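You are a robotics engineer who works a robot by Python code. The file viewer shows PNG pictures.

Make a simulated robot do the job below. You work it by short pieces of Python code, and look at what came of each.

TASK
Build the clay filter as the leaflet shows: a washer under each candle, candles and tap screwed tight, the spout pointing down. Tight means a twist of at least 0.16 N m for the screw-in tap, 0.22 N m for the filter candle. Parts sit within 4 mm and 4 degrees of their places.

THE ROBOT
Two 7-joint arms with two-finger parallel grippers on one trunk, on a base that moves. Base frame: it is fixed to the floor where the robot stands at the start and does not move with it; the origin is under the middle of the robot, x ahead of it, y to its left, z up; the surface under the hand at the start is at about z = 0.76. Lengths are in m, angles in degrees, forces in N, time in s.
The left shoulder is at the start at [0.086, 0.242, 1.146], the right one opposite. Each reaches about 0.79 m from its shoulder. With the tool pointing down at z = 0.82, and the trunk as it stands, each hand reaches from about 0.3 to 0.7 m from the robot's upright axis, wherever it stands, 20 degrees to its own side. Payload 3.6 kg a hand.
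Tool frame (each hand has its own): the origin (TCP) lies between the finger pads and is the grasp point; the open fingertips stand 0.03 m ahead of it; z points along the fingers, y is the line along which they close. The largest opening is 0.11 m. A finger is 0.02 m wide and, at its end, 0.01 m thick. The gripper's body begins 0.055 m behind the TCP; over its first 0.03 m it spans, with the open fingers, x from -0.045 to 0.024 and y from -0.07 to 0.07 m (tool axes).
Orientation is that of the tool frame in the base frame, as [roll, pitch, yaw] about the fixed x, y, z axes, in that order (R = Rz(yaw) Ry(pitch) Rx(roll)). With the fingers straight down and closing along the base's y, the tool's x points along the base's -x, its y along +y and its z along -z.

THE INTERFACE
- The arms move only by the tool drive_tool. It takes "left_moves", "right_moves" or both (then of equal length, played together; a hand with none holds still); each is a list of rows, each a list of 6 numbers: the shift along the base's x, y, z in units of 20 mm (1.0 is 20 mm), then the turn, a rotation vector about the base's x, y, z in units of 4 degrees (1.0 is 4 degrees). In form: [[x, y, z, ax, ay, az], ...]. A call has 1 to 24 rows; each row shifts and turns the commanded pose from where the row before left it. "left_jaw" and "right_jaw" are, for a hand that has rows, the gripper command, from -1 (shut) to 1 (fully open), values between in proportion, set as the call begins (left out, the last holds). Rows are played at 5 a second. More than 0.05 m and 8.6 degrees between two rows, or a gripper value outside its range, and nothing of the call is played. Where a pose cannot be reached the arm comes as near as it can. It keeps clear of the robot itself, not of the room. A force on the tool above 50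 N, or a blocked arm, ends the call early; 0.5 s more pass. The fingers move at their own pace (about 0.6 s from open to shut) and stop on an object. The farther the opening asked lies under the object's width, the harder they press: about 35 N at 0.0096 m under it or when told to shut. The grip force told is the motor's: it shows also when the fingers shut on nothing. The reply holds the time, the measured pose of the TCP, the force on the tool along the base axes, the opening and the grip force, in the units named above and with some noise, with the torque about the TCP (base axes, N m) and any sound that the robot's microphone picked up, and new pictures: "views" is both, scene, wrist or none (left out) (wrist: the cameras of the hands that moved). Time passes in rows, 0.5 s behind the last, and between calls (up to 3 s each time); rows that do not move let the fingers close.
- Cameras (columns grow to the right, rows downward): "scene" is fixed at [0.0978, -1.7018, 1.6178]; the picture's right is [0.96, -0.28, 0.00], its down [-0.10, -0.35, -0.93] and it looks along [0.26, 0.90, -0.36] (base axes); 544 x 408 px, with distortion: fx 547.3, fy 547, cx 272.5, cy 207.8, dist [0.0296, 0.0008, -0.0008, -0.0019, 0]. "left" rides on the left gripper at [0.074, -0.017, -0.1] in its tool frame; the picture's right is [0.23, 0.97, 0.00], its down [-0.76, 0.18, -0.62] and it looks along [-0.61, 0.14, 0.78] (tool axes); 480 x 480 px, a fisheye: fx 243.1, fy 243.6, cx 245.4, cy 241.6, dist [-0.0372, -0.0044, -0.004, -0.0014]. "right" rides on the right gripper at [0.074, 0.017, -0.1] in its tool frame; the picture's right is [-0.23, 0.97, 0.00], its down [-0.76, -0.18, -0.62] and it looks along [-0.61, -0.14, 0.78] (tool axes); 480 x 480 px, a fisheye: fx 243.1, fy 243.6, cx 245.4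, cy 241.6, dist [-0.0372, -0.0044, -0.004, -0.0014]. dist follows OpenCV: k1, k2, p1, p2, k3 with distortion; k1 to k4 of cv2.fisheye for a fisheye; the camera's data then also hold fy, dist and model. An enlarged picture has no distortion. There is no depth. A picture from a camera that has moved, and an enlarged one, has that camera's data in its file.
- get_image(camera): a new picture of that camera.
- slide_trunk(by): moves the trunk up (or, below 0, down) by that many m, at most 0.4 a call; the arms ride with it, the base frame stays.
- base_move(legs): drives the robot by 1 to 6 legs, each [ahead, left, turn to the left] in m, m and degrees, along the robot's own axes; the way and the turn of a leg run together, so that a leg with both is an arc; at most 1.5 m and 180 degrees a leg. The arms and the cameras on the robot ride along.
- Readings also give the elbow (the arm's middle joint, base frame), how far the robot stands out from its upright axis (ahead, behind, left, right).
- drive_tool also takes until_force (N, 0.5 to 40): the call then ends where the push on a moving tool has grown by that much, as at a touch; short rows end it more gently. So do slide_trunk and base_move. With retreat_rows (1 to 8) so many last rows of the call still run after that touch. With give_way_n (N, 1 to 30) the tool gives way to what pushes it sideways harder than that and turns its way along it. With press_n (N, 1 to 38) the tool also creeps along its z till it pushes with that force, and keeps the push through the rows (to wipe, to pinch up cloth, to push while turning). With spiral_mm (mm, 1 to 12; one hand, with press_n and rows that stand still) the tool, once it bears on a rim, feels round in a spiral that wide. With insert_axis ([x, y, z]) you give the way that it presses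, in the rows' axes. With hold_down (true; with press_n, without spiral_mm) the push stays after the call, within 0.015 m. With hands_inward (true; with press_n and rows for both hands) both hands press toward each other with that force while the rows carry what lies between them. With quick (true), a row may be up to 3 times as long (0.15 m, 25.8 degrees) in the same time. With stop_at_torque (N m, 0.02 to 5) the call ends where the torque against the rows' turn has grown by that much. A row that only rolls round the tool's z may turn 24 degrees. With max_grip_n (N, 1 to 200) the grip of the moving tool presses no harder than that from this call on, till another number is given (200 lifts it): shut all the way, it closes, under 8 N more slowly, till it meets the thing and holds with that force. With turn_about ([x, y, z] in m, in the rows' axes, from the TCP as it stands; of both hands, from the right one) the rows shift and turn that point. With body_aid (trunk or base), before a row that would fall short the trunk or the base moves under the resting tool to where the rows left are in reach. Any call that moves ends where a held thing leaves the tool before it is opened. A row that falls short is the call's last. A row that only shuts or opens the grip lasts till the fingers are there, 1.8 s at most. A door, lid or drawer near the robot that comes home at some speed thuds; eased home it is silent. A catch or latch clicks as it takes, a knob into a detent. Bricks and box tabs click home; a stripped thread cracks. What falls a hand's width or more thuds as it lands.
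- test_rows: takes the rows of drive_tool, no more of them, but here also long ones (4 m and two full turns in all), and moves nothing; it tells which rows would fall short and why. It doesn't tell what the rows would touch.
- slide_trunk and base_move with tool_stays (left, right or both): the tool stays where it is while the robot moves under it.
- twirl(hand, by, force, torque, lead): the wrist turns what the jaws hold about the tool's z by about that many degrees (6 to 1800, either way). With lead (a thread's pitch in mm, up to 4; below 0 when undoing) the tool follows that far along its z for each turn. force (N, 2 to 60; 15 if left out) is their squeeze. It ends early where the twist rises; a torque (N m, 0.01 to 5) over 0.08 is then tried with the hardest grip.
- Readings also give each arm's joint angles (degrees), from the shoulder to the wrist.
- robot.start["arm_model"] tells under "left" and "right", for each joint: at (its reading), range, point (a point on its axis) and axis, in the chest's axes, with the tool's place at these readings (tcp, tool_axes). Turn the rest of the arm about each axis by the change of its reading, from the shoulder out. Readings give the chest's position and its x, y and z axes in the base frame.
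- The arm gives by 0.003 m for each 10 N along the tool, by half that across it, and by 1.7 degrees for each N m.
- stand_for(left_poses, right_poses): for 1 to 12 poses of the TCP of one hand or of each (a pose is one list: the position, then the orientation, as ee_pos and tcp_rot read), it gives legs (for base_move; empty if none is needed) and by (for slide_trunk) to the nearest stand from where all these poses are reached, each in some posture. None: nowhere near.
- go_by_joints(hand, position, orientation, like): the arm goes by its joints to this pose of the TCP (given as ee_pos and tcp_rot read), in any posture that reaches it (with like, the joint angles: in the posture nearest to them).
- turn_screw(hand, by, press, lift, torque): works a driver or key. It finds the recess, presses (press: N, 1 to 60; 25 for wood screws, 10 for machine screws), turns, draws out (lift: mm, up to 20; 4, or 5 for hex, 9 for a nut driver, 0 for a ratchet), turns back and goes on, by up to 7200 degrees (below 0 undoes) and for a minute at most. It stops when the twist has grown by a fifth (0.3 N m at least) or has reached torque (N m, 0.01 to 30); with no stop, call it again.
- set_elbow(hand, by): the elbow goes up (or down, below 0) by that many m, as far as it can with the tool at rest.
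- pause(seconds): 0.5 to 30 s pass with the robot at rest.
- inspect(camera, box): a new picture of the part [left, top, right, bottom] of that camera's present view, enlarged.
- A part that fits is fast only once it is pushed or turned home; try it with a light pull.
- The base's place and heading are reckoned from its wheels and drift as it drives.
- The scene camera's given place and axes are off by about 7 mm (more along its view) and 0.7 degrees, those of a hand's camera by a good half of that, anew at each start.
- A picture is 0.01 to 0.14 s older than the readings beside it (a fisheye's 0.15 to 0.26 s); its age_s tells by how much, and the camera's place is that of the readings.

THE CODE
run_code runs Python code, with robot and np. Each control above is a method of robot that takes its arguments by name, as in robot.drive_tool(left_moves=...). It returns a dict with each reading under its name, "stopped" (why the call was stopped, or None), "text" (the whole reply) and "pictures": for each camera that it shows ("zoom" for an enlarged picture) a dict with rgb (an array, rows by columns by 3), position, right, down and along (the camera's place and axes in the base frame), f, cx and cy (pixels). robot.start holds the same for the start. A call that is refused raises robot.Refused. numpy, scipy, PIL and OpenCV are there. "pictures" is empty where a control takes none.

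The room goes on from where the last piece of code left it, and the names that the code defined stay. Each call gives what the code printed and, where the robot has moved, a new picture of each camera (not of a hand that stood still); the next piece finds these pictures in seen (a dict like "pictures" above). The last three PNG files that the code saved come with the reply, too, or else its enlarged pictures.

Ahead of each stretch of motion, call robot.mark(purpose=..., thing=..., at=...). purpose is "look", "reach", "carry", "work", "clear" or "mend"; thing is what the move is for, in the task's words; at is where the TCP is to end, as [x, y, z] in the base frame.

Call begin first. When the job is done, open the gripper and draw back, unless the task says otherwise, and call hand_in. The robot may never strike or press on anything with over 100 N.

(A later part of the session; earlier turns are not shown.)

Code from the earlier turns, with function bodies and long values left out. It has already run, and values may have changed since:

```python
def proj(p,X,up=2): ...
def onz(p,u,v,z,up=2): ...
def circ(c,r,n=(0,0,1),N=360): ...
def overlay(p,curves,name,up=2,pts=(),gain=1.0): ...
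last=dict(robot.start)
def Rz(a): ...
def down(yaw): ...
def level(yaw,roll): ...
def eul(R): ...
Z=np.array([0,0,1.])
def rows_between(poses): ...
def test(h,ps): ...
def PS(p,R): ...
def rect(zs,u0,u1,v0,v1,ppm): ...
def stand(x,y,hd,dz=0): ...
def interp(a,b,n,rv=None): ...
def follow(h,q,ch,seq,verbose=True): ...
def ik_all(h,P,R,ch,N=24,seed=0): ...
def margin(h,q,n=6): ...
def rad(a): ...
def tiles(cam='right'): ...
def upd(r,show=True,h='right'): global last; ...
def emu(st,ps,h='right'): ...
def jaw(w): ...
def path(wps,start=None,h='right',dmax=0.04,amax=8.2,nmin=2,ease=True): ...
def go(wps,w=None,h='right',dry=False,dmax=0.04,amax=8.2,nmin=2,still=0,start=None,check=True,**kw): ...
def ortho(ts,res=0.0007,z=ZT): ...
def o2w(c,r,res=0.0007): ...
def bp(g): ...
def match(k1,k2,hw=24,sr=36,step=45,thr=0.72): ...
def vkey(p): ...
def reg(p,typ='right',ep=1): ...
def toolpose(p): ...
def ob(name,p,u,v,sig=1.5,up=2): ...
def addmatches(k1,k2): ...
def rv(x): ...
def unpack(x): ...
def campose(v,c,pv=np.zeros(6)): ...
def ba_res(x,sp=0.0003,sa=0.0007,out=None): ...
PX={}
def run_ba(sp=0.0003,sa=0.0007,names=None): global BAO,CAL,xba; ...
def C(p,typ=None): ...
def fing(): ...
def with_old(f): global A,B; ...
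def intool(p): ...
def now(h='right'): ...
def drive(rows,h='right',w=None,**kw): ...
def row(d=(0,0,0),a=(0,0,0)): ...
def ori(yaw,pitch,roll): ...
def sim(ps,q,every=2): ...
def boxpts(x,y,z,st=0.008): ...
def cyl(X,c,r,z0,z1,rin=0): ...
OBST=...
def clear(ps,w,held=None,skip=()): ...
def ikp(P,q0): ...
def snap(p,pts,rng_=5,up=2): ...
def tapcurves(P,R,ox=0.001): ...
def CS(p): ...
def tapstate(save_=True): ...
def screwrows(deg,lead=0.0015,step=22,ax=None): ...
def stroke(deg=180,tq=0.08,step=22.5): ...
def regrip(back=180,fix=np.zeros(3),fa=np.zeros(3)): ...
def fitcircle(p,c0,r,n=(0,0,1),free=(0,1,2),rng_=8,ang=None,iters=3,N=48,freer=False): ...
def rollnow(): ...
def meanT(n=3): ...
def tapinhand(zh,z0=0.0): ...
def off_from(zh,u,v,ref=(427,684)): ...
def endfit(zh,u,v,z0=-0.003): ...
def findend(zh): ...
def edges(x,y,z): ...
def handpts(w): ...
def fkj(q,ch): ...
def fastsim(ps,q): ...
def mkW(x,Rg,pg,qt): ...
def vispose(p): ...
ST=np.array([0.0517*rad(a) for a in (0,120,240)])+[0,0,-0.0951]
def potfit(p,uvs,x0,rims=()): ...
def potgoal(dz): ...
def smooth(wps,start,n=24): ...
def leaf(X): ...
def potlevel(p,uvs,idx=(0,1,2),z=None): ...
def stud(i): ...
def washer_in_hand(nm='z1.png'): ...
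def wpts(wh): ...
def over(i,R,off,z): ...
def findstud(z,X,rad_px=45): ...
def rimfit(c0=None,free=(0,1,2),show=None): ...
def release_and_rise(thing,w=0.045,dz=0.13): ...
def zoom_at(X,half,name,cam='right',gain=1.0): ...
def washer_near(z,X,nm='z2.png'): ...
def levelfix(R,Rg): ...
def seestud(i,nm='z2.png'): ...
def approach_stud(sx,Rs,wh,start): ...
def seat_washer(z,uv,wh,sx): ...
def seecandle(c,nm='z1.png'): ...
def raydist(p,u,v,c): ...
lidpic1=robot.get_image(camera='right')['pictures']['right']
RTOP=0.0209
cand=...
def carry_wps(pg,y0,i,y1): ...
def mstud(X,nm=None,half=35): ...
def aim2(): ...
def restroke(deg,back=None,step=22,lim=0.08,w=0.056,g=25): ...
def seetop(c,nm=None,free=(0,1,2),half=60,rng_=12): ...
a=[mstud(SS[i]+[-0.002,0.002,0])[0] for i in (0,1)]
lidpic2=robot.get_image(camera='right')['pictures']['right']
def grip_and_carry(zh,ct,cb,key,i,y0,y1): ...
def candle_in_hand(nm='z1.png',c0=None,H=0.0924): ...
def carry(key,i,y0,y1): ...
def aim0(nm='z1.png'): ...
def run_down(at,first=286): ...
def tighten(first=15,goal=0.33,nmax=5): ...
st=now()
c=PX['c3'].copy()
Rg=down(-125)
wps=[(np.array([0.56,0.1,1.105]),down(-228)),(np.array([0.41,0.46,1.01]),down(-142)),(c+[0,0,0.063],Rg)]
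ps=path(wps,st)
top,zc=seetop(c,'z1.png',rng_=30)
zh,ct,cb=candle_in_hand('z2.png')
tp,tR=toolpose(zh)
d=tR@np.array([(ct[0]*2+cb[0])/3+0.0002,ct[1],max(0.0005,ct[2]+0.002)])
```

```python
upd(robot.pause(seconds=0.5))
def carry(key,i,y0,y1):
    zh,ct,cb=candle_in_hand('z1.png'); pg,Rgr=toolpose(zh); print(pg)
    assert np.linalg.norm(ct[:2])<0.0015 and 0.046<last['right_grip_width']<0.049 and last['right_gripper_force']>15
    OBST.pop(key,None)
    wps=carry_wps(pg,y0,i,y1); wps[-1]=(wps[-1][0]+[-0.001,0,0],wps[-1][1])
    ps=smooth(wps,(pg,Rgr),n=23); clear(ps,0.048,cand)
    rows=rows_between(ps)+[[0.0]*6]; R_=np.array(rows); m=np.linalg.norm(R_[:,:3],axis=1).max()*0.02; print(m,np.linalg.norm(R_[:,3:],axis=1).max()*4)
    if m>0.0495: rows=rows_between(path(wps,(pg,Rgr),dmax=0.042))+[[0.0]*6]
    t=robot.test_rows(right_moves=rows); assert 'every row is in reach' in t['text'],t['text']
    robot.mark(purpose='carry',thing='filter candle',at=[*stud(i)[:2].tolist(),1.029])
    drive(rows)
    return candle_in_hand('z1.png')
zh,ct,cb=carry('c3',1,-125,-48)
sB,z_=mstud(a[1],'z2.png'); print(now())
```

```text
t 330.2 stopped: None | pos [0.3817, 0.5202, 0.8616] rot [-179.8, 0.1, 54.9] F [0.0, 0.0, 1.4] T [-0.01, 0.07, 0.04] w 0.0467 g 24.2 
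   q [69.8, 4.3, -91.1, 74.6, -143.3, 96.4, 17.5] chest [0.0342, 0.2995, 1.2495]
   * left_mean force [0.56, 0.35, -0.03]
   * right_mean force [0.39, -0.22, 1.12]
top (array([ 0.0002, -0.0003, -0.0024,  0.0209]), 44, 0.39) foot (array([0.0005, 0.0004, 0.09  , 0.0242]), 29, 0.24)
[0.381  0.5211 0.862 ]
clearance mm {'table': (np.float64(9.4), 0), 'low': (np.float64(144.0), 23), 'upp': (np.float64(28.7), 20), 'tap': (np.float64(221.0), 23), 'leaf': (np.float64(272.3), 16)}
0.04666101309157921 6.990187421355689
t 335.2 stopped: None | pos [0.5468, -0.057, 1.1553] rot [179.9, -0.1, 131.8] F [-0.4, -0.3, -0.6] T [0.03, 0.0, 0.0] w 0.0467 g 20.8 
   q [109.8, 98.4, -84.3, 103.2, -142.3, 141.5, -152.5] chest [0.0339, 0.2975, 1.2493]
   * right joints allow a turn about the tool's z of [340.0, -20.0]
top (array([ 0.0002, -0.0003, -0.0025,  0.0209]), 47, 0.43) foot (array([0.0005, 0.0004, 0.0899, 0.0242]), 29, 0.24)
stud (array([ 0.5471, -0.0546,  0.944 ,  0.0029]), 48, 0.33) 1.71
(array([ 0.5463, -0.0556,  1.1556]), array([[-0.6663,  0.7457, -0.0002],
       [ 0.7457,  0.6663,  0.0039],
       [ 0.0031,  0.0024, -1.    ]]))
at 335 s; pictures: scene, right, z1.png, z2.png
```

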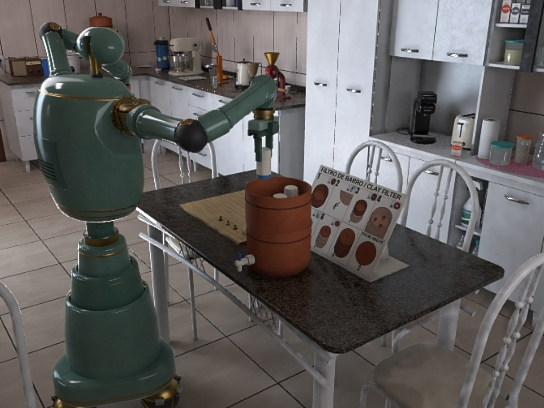

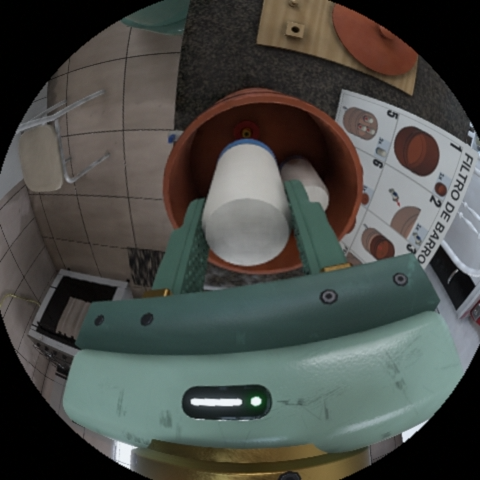

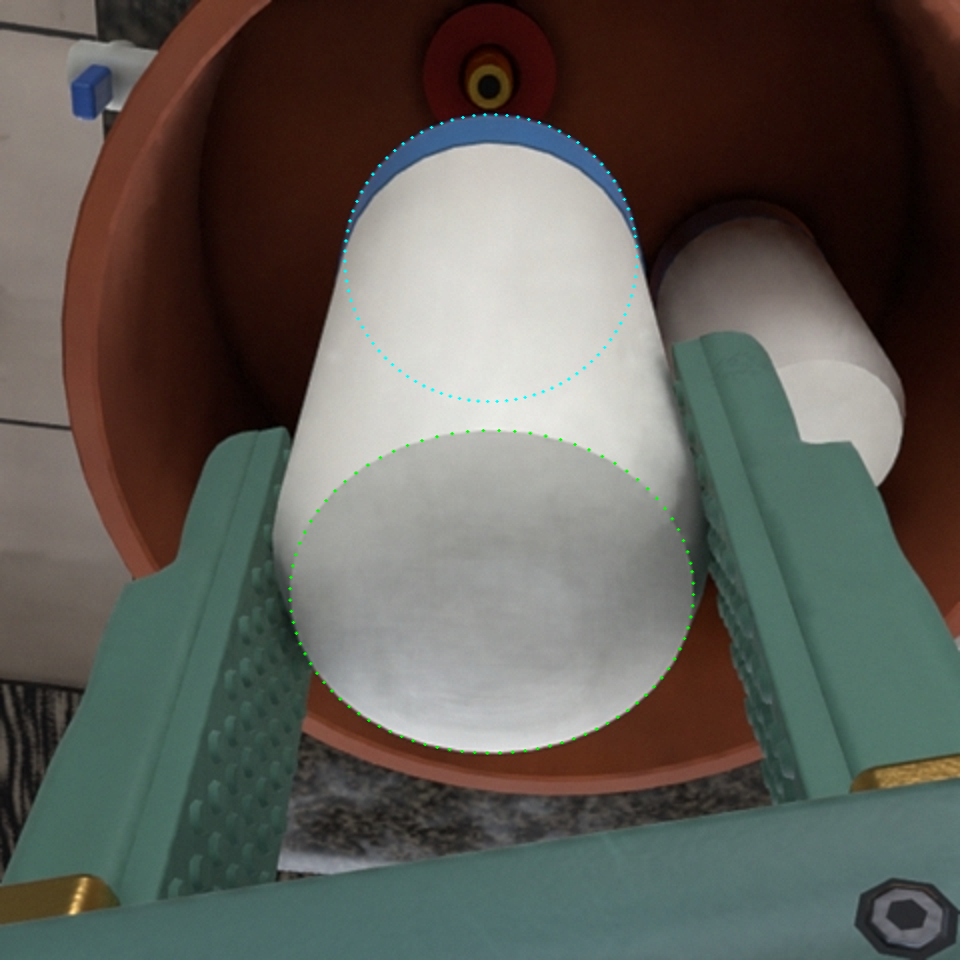

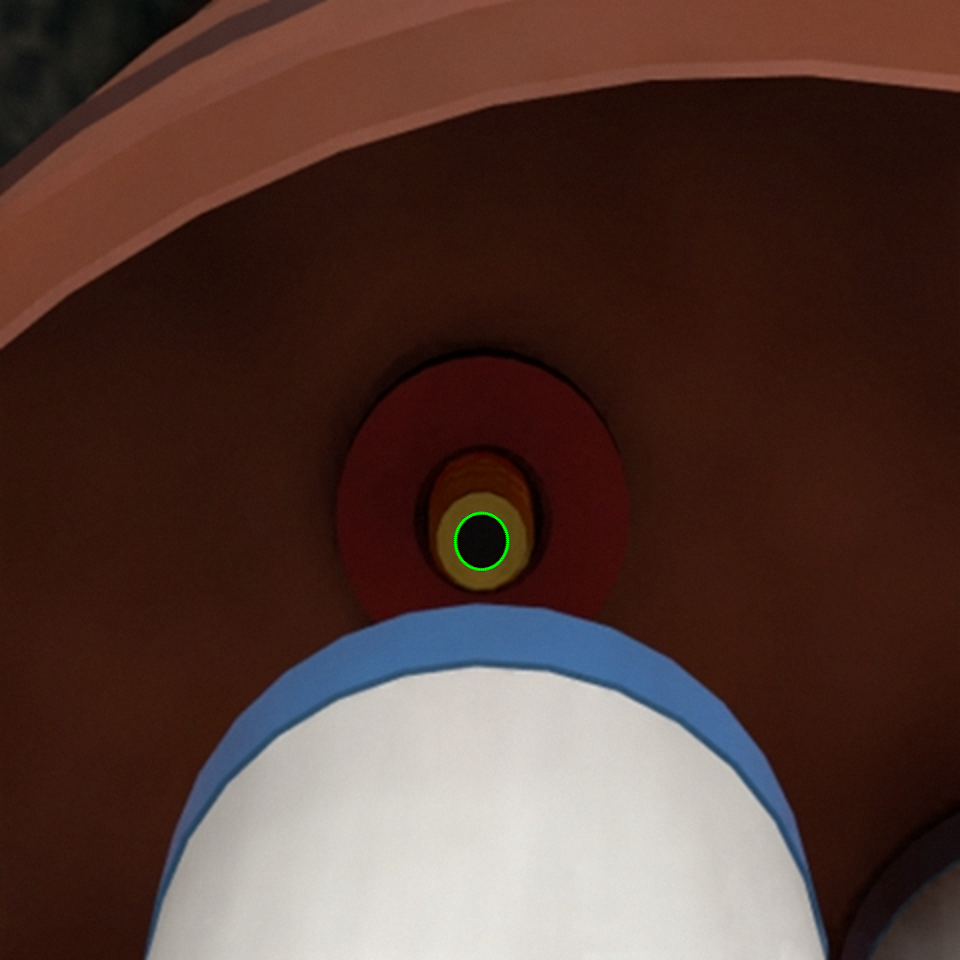

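```python
lidpic3=zoom_at(np.array([0.66,0.285,0.79]),50,None)
st=now(); Rs=down(-48)
Pg=np.array([0.547,-0.0535,0.944+cb[2]+0.008])-Rs@[cb[0],cb[1],0]
go([(Pg+[0,0,0.05],Rs),(Pg,Rs)],start=st,dmax=0.025,still=2)
f_=robot.get_image(camera='right')['pictures']['right']; c_=C(f_); tp,tR=toolpose(f_)
c0=np.array([0.5866,-0.0865,1.037])
for r0,z0 in ((0.1003,1.037),(0.102,1.039),(0.107,1.037)):
    c0[2]=z0
    def ok(d):
        u,v=proj(c_,c0+d,1)[0]; return v<298-(u-100)*0.165-8 and np.hypot(u-245,v-242)<235 and not (140<u<355 and v>175)
    e=fitcircle(c_,c0,r0,free=(0,1),freer=True,rng_=7,ang=ok,N=120,iters=5); print(e,'off',(e[0][:3]+Rz(20.3)@ST[1]-(tp+tR@cb))*1000)
    if r0<0.101: ein=e
overlay(c_,[circ(ein[0][:3],ein[0][3]),circ(e[0][:3],e[0][3])],'z1.png',gain=1.4); print(tp,tR)
```

```text
t 336.9 stopped: None | pos [0.5462, -0.0544, 1.0402] rot [179.9, -0.2, 132.2] F [0.3, 0.2, -1.0] T [0.03, 0.02, 0.0] w 0.0467 g 20.9 
   q [106.2, 101.7, -101.9, 106.2, -126.9, 108.3, -133.0] chest [0.0339, 0.2978, 1.2492]
   * left_mean force [-0.3, 0.16, 0.16]
   * right_mean force [-0.29, -0.22, -1.6]
   * right joints allow a turn about the tool's z of [330.0, -40.0]
(array([ 0.5878, -0.0863,  1.037 ,  0.0993]), 48, 0.36) off [-0.4386  0.9421 -8.5688]
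(array([ 0.5816, -0.085 ,  1.039 ,  0.0998]), 33, 0.63) off [-6.6729  2.2536 -6.5688]
(array([ 0.5877, -0.0863,  1.037 ,  0.1065]), 40, 0.57) off [-0.5451  0.9119 -8.5688]
[ 0.5486 -0.0552  1.0403] [[-0.671   0.7414 -0.0011]
 [ 0.7414  0.671   0.0033]
 [ 0.0031  0.0014 -1.    ]]
at 337 s; pictures: scene, right, z1.png
```

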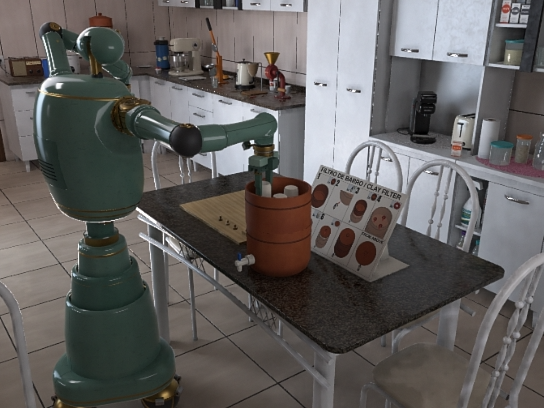

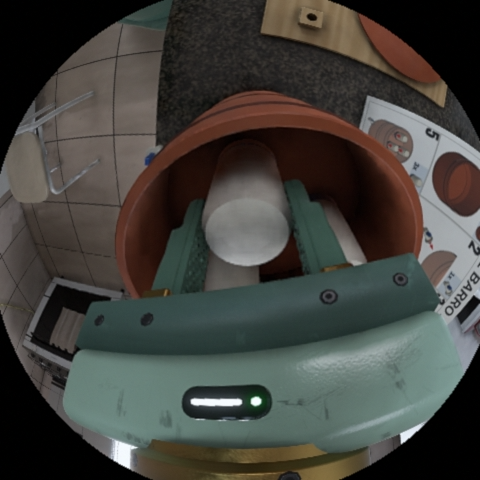

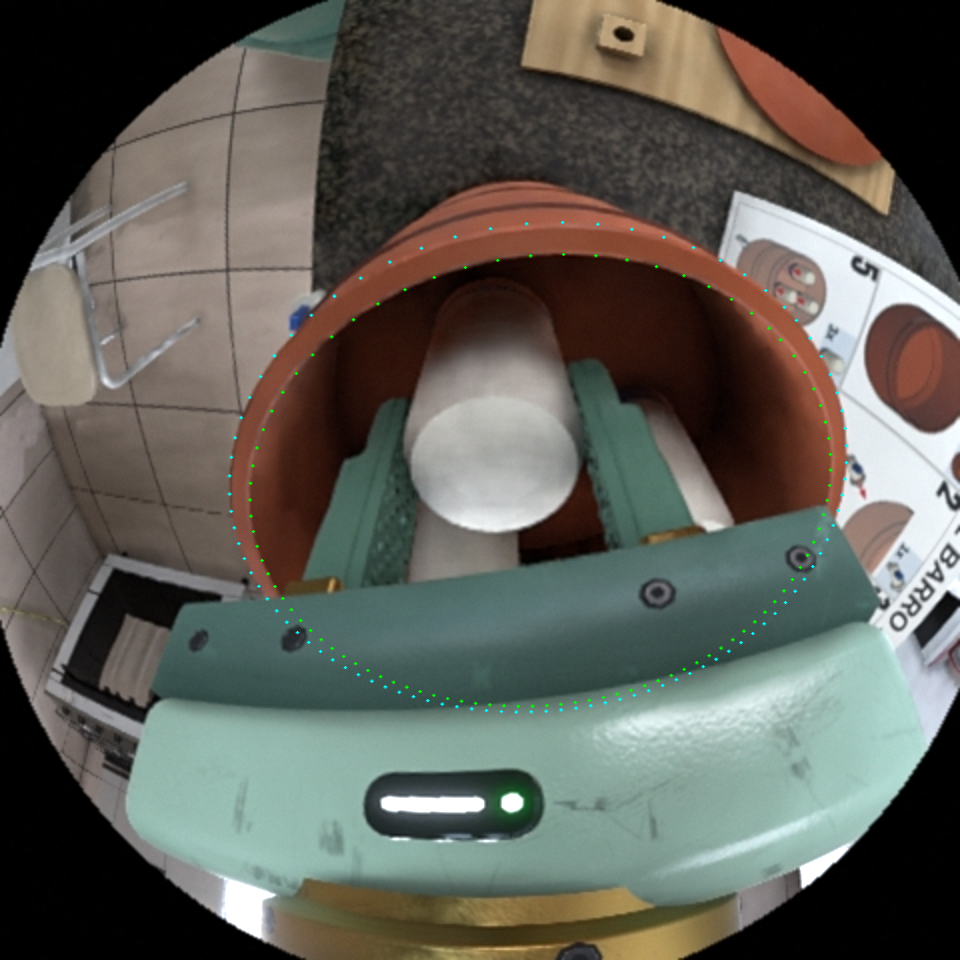

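```python
r=drive([row([0.0,0.0005,-0.002]),row([0,0,-0.002])]+[row([0,0,-0.001])]*15,until_force=2.5)
zh,ct,cb=candle_in_hand('z1.png'); print(toolpose(zh)[0], 'foot z',toolpose(zh)[0][2]-cb[2])
```

```text
t 340.0 stopped: stopped in row 13 (right hand): the force on the tool changed by as much as was asked; the commanded pose now lies on the row's line, as far along as the tool got | pos [0.5487, -0.0552, 1.0283] rot [-180.0, -0.2, 132.2] F [-1.0, 0.4, -1.1] T [-0.03, 0.02, -0.02] w 0.0467 g 20.9 
   q [105.5, 101.3, -103.6, 105.8, -125.8, 105.1, -131.4] chest [0.0338, 0.2978, 1.2492]
   * right joints allow a turn about the tool's z of [330.0, -40.0]
   * stopped in row 13 (right hand) the force on the tool changed by as much as was asked; the commanded pose now lies on the row's line, as far along as the tool got
top (array([ 0.0004, -0.0002, -0.0025,  0.0209]), 48, 0.27) foot (array([ 0.0004, -0.0002,  0.0899,  0.0242]), 23, 0.37)
[ 0.5474 -0.0533  1.028 ] foot z 0.9380894470169473
at 340 s; pictures: scene, right, z1.png
```

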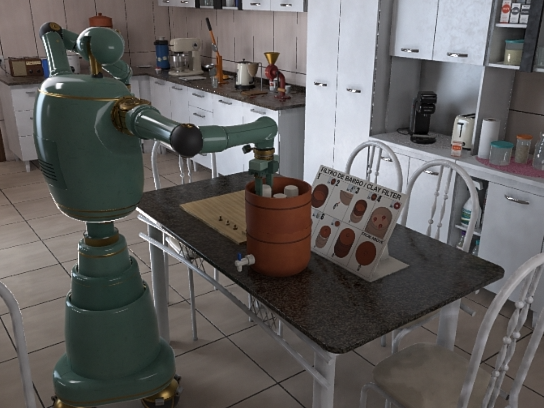

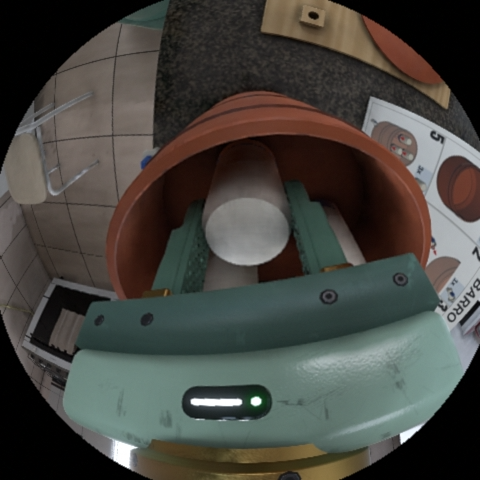

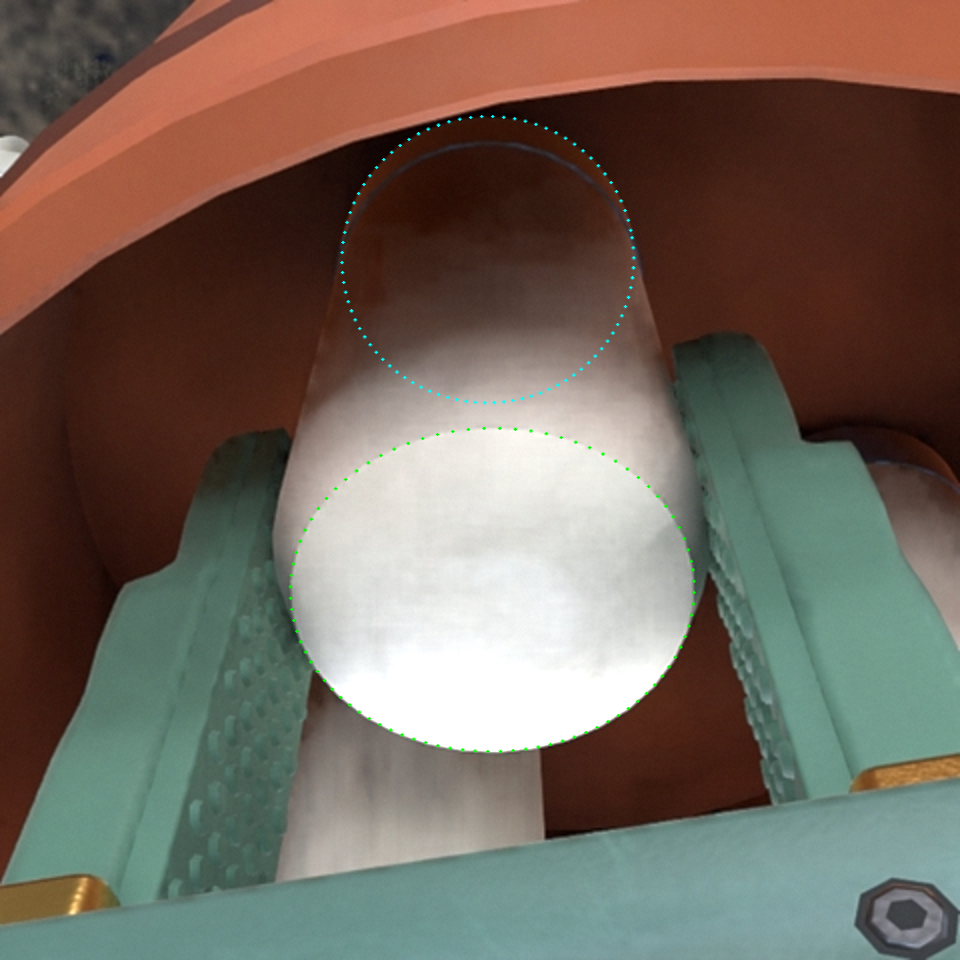

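```python
r=run_down([0.547,-0.054,1.023]); assert not r['stopped'] and last['right_torque'][2]<0.1
def tighten(first=13,goal=0.33,nmax=6):
    d=first; tot=0
    for k in range(nmax):
        r=drive(screwrows(d,lead=0.00175,step=4,ax=-Z)); tot+=d; T=last['right_torque'][2]; print('turned',tot,'twist',T)
        if T>0.28: print(meanT(1)); return
        d=float(np.clip((goal-T)/0.035,2,9))
tighten()
```

```text
t 343.1 stopped: None | pos [0.5482, -0.0538, 1.0267] rot [179.9, -0.2, -153.8] F [-1.4, 2.2, 0.7] T [-0.02, -0.03, 0.03] w 0.0467 g 21.1 
   q [103.9, 101.1, -102.6, 105.9, -125.5, 104.5, 155.1] chest [0.0343, 0.2978, 1.2497]
   * right joints allow a turn about the tool's z of [20.0, -330.0]
t 346.4 stopped: None | pos [0.5487, -0.0533, 1.0255] rot [179.7, 0.2, 156.5] F [-0.1, -0.1, 0.4] T [0.0, -0.02, 0.01] w 0.056 g 0.1 
   q [81.3, 101.0, -84.3, 105.9, -119.3, 97.3, -151.9] chest [0.0341, 0.2975, 1.2498]
   * right joints allow a turn about the tool's z of [330.0, -20.0]
t 350.4 stopped: None | pos [0.5488, -0.0534, 1.0244] rot [179.9, 0.1, -153.6] F [0.0, 2.7, 0.6] T [0.03, -0.02, 0.02] w 0.0473 g 21.1 
   q [101.7, 101.2, -100.6, 105.9, -124.6, 103.4, 155.3] chest [0.0341, 0.2979, 1.2473]
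   * right joints allow a turn about the tool's z of [20.0, -330.0]
t 353.9 stopped: None | pos [0.5489, -0.0539, 1.0245] rot [-180.0, 0.0, 156.7] F [-0.1, 0.3, -0.3] T [0.02, 0.0, 0.0] w 0.0563 g 0.0 
   q [81.0, 100.8, -84.2, 105.9, -119.4, 97.3, -152.0] chest [0.0343, 0.298, 1.252]
   * right joints allow a turn about the tool's z of [330.0, -20.0]
t 358.0 stopped: None | pos [0.5495, -0.0525, 1.0222] rot [180.0, 0.2, -153.7] F [3.8, 3.4, -0.1] T [-0.02, -0.04, 0.04] w 0.0472 g 20.6 
   q [102.3, 101.0, -101.5, 105.9, -124.9, 103.1, 155.7] chest [0.0352, 0.2981, 1.248]
   * right joints allow a turn about the tool's z of [20.0, -330.0]
t 361.9 stopped: None | pos [0.5484, -0.0524, 1.0229] rot [179.9, 0.2, 98.7] F [1.3, 0.8, -0.6] T [0.02, -0.03, 0.07] w 0.0565 g 0.1 
   q [80.7, 100.9, -83.6, 106.1, -119.5, 97.5, -93.9] chest [0.0345, 0.2981, 1.2491]
   * right joints allow a turn about the tool's z of [270.0, -80.0]
t 365.2 stopped: None | pos [0.5475, -0.0512, 1.0218] rot [-180.0, 0.2, -63.9] F [0.6, 1.2, 0.1] T [-0.06, 0.2, 0.02] w 0.047 g 20.5 
   q [91.8, 100.8, -93.0, 105.9, -121.9, 100.2, 67.3] chest [0.0345, 0.2984, 1.2492]
   * right joints allow a turn about the tool's z of [110.0, -240.0]
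t 366.2 stopped: None | pos [0.5476, -0.0512, 1.0218] rot [180.0, 0.1, -76.5] F [1.1, 5.3, 0.1] T [-0.09, 0.03, 0.13] w 0.047 g 20.9 
   q [96.0, 100.9, -96.5, 105.9, -123.0, 101.3, 79.4] chest [0.0336, 0.298, 1.2473]
   * right joints allow a turn about the tool's z of [90.0, -250.0]
turned 13 twist 0.13
t 366.9 stopped: None | pos [0.5477, -0.0511, 1.0217] rot [-180.0, 0.1, -81.7] F [0.7, 5.2, 0.5] T [-0.01, 0.03, 0.29] w 0.047 g 21.2 
   q [96.0, 100.9, -96.5, 105.9, -122.9, 101.3, 84.6] chest [0.0337, 0.2982, 1.2472]
   * right joints allow a turn about the tool's z of [90.0, -260.0]
turned 18.714285714285715 twist 0.29
[[-0.01  0.03  0.29]
 [-0.01 -0.03  0.21]]
at 367 s; pictures: scene, right
```

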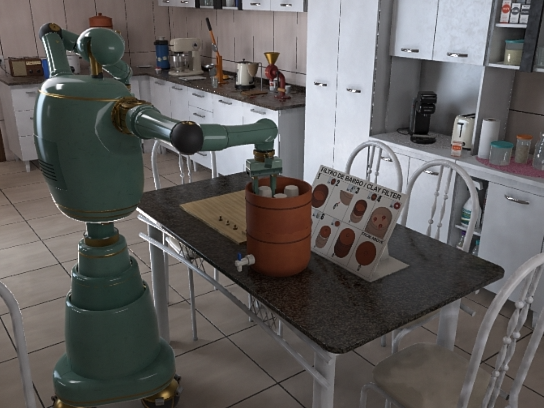

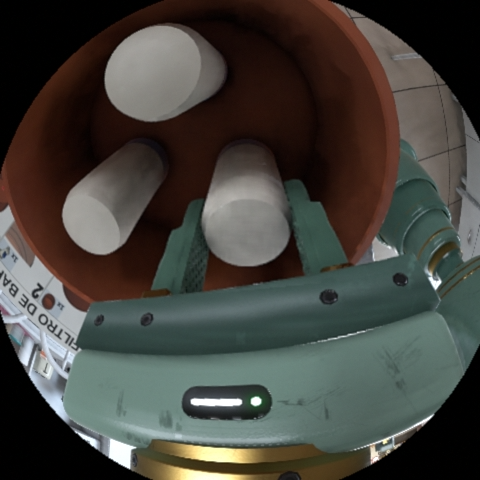

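```python
r=drive(screwrows(3.2,lead=0.00175,step=2,ax=-Z)); print(meanT(2))
```

```text
t 368.0 stopped: None | pos [0.5478, -0.0511, 1.0217] rot [180.0, 0.2, -84.8] F [0.8, 5.7, -0.1] T [-0.02, 0.02, 0.43] w 0.047 g 20.8 
   q [96.0, 100.9, -96.4, 106.0, -123.0, 101.3, 87.7] chest [0.0339, 0.2978, 1.2472]
   * right joints allow a turn about the tool's z of [80.0, -260.0]
[[-0.02  0.02  0.43]
 [ 0.01 -0.03  0.4 ]
 [-0.02 -0.03  0.33]]
at 369 s; pictures: scene, right
```

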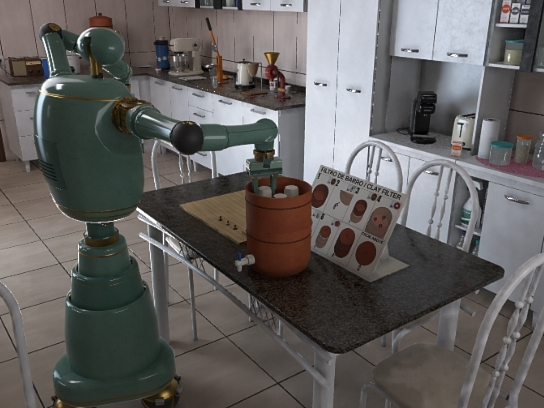

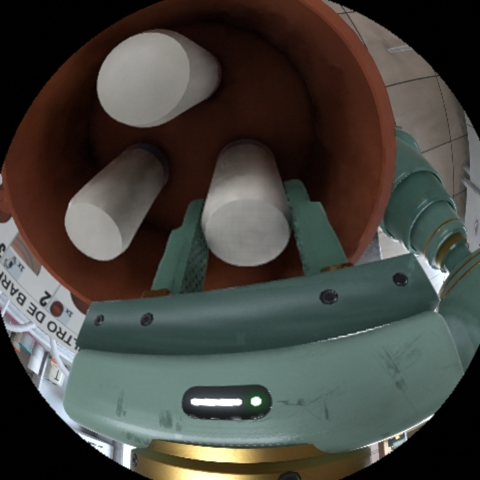

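```python
release_and_rise('filter candle',w=0.057,dz=0.09)
def seetop2(c,nm=None):
    z=zoom_at(c,55,None); cz=C(z)
    es=[fitcircle(cz,c+np.array([dx,dy,0]),RTOP,free=(0,1,2),rng_=16,iters=5) for dx in (-0.002,0,0.002) for dy in (-0.002,0,0.002)]
    e=max(es,key=lambda e:e[1]-15*e[2]); print('top',e)
    if nm: overlay(cz,[circ(e[0][:3],RTOP)],nm)
    return e[0][:3]
T3=[seetop2(np.array(c)) for c in ([0.636,-0.068,1.025],[0.547,-0.053,1.025],[0.578,-0.138,1.025])]
z=zoom_at(np.array([0.587,-0.087,0.91]),55,'z2.png',cam='scene',gain=1.3)
overlay(C(lidpic3),[],'z3.png',gain=1.3); print(C(lidpic3)['position'])
```

```text
t 371.7 stopped: None | pos [0.5478, -0.0543, 1.1115] rot [180.0, 0.2, -85.6] F [0.2, -0.2, 0.1] T [0.03, -0.01, 0.0] w 0.0571 g 0.0 
   q [95.0, 100.4, -79.2, 105.2, -130.2, 123.9, 76.6] chest [0.0341, 0.2974, 1.2478]
   * right joints allow a turn about the tool's z of [100.0, -250.0]
top (array([ 0.637 , -0.0677,  1.0297,  0.0209]), 47, 0.32)
top (array([ 0.5487, -0.0524,  1.0296,  0.0209]), 45, 0.5)
top (array([ 0.5795, -0.1366,  1.0302,  0.0209]), 45, 0.49)
[0.5099 0.0077 1.2543]
at 372 s; pictures: scene, right, z2.png, z3.png
```

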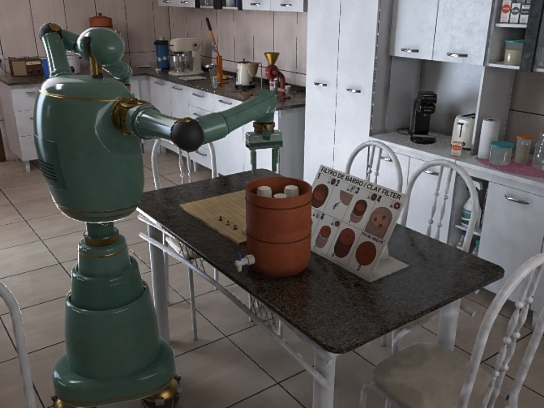

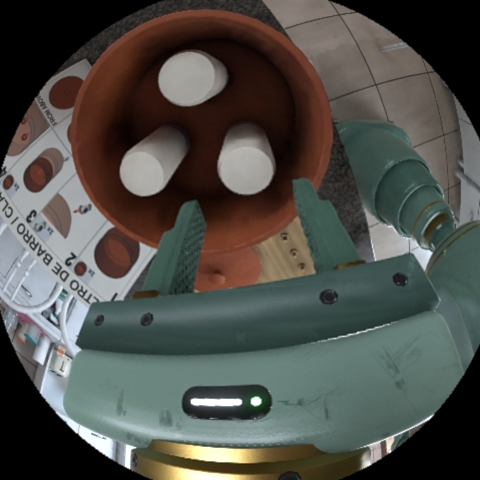

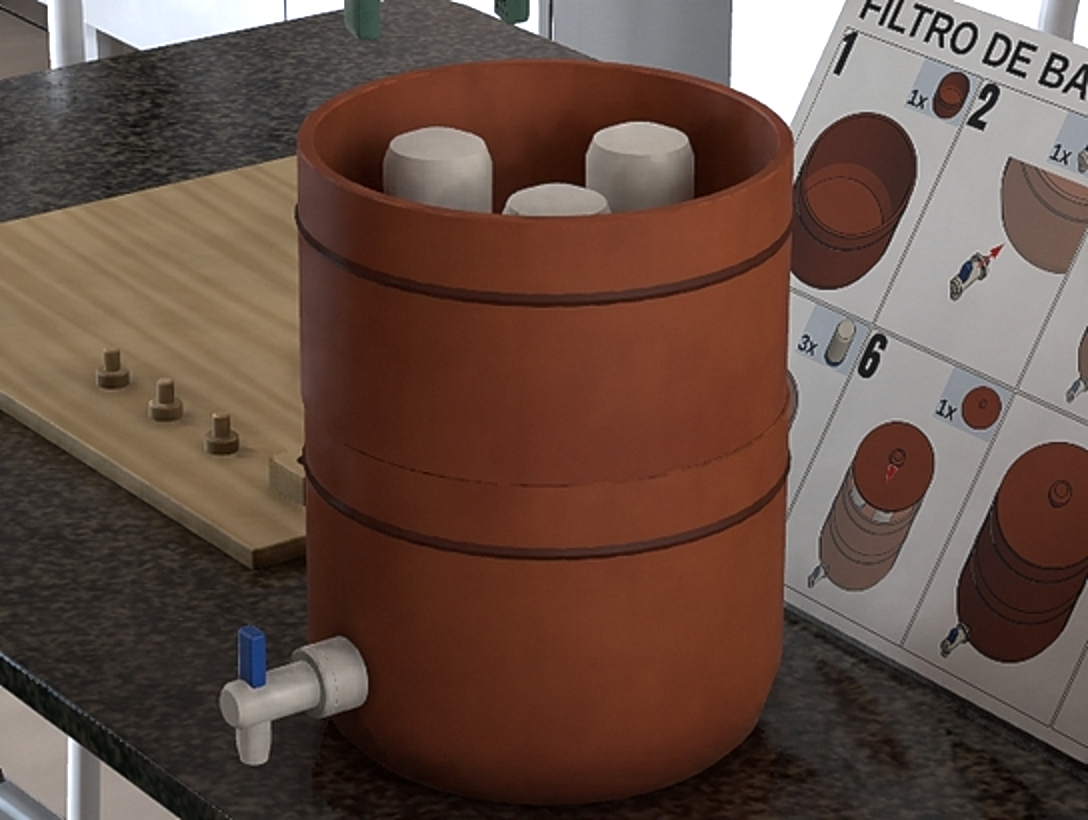

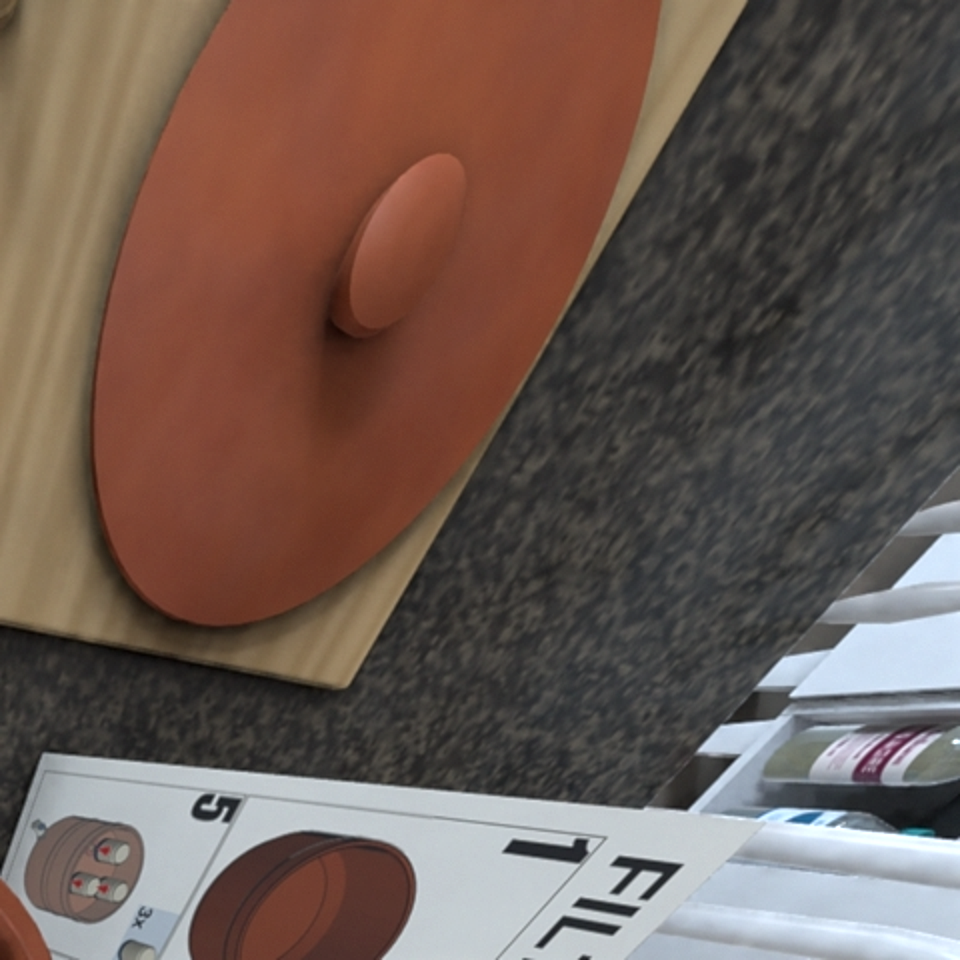

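```python
lid4=zoom_at(np.array([0.67,0.29,0.81]),30,'z1.png',gain=1.2)
def tri(obs):
    A_=np.zeros((3,3)); b_=np.zeros(3)
    for p,u,v in obs:
        o=p['position']; d=onz(p,u,v,0.8)-o; d/=np.linalg.norm(d); M=np.eye(3)-np.outer(d,d); A_+=M; b_+=M@o
    return np.linalg.solve(A_,b_)
K=tri([(C(lidpic3),407,244),(C(lidpic2),2*456,2*215)]); print(K)
overlay(C(lidpic2),[circ(K,0.019),circ([K[0],K[1],0.785],0.107)],'z2.png',gain=1.2)
overlay(C(lidpic1),[circ(K,0.019),circ([K[0],K[1],0.785],0.107)],'z3.png',gain=1.2)
overlay(C(lid4),[circ(K,0.019),circ([K[0],K[1],0.785],0.107)],'z1.png',gain=1.2)
```

```text
[0.6706 0.2876 0.8175]
at 372 s; pictures: z2.png, z3.png, z1.png
```

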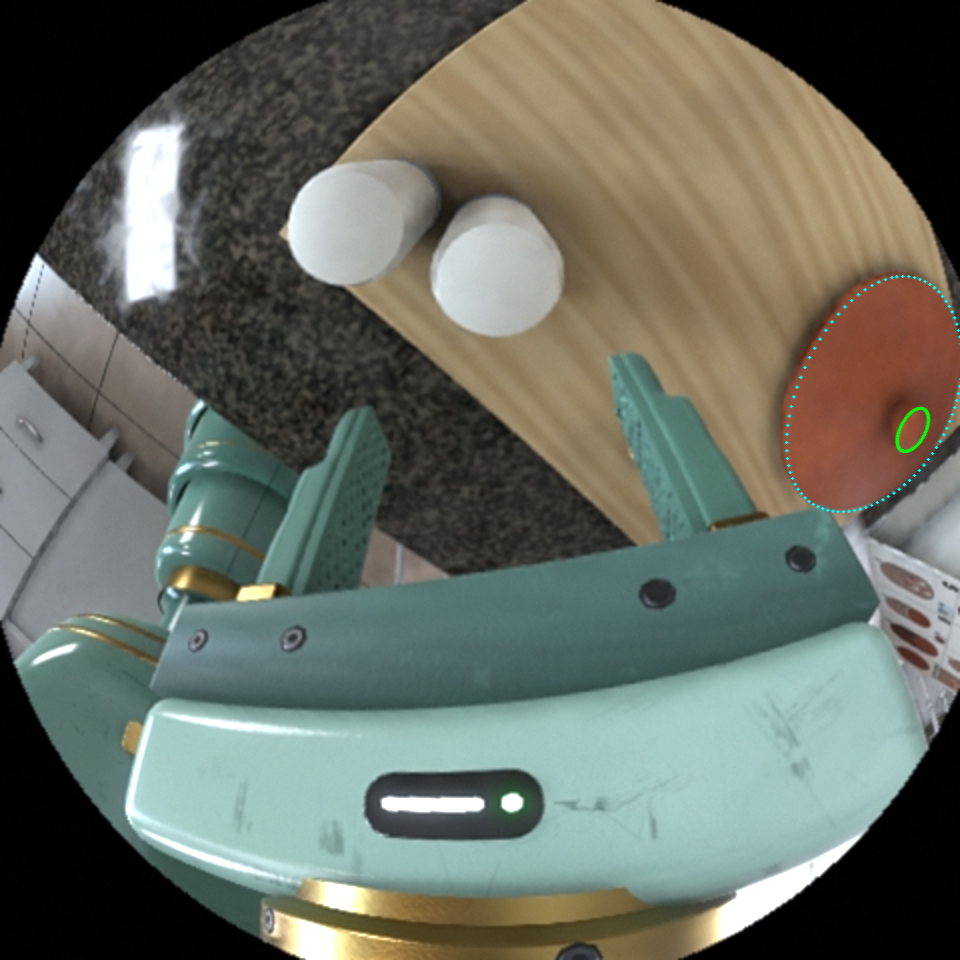

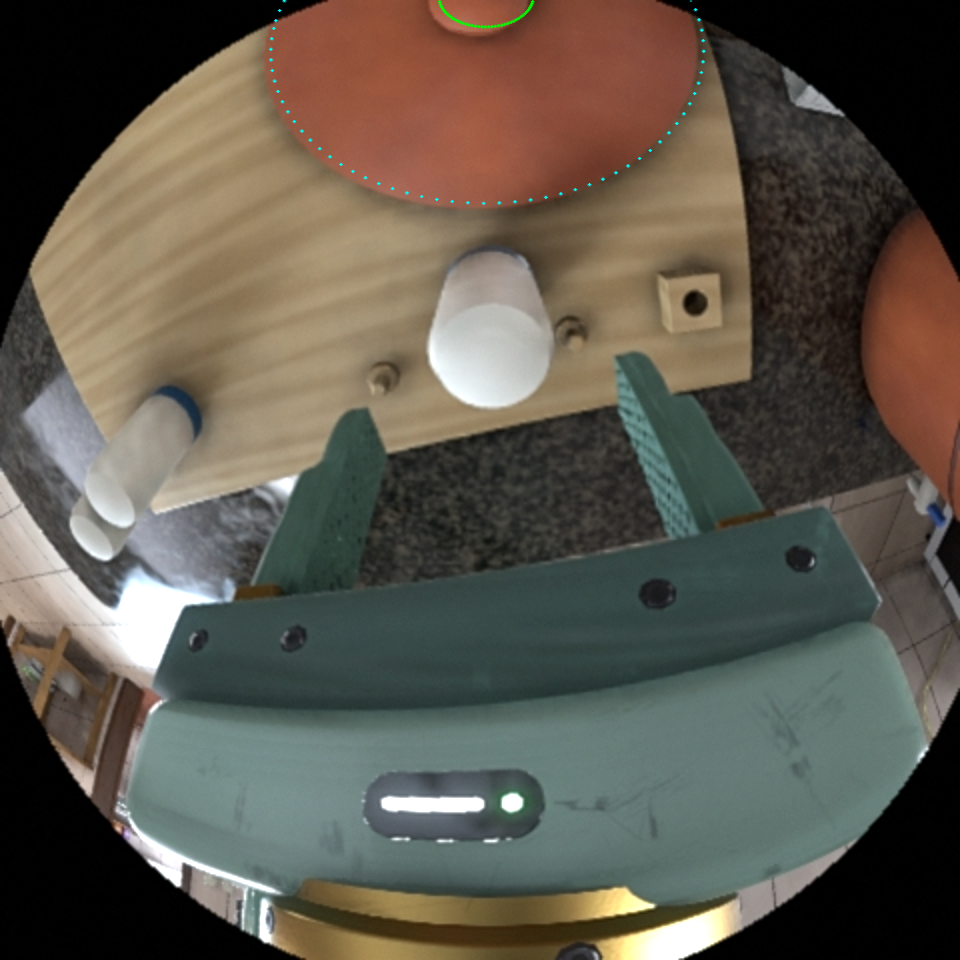

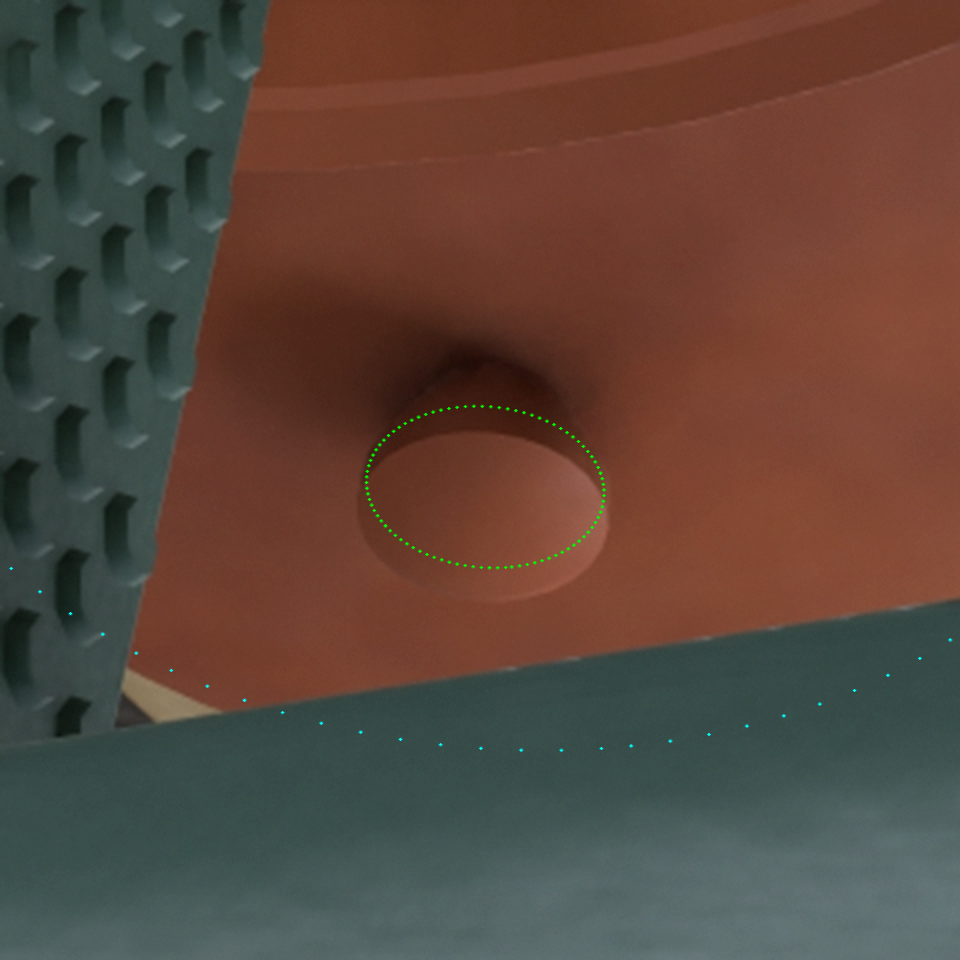

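```python
potpic=robot.get_image(camera='right')['pictures']['right']
leafzoom=robot.inspect(camera='right',box=[10,120,130,290])['pictures']['zoom']
potscene=zoom_at(np.array([0.587,-0.087,1.02]),45,None,cam='scene')
K=np.array([0.668,0.290,0.82]); st=now(); Rg=down(-262)
wps=[(np.array([0.59,0.09,1.105]),down(-264)),(np.array([0.655,0.255,0.99]),Rg),(K+[0,0,0.07],Rg)]
ps=path(wps,st); print(len(ps)); clear(ps,0.065)
robot.mark(purpose='reach',thing='lid',at=[0.668,0.29,0.83])
go(wps,start=st,w=0.065,still=2,max_grip_n=200)
zl=zoom_at(K,45,'z1.png',gain=1.3); fl=robot.get_image(camera='right')['pictures']['right']
el=fitcircle(C(fl),[0.668,0.29,0.785],0.107,free=(0,1),freer=True,rng_=10,N=96,iters=5,ang=lambda d:proj(C(fl),np.array([0.668,0.29,0.785])+d,1)[0][1]<190); print(el)
overlay(C(fl),[circ(el[0][:3],el[0][3]),circ([*el[0][:2],0.82],0.02)],'z2.png',gain=1.2)
```

```text
14
clearance mm {'table': (np.float64(98.5), 13), 'low': (np.float64(159.3), 3), 'upp': (np.float64(41.5), 2), 'tap': (np.float64(238.8), 0), 'leaf': (np.float64(107.6), 13)}
t 374.9 stopped: None | pos [0.6671, 0.2897, 0.8909] rot [-179.9, -0.4, -82.2] F [0.3, 0.1, 1.1] T [0.01, 0.0, -0.03] w 0.0653 g 0.1 
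   q [73.8, 33.8, -79.9, 55.6, -131.9, 93.3, 105.2] chest [0.0343, 0.2976, 1.2478]
   * left_mean force [-0.04, -0.13, 0.02]
   * right_mean force [0.19, 0.01, -0.09]
   * right joints allow a turn about the tool's z of [70.0, -280.0]
(array([0.6709, 0.29  , 0.785 , 0.1071]), 55, 0.38)
at 375 s; pictures: scene, right, z1.png, z2.png
```

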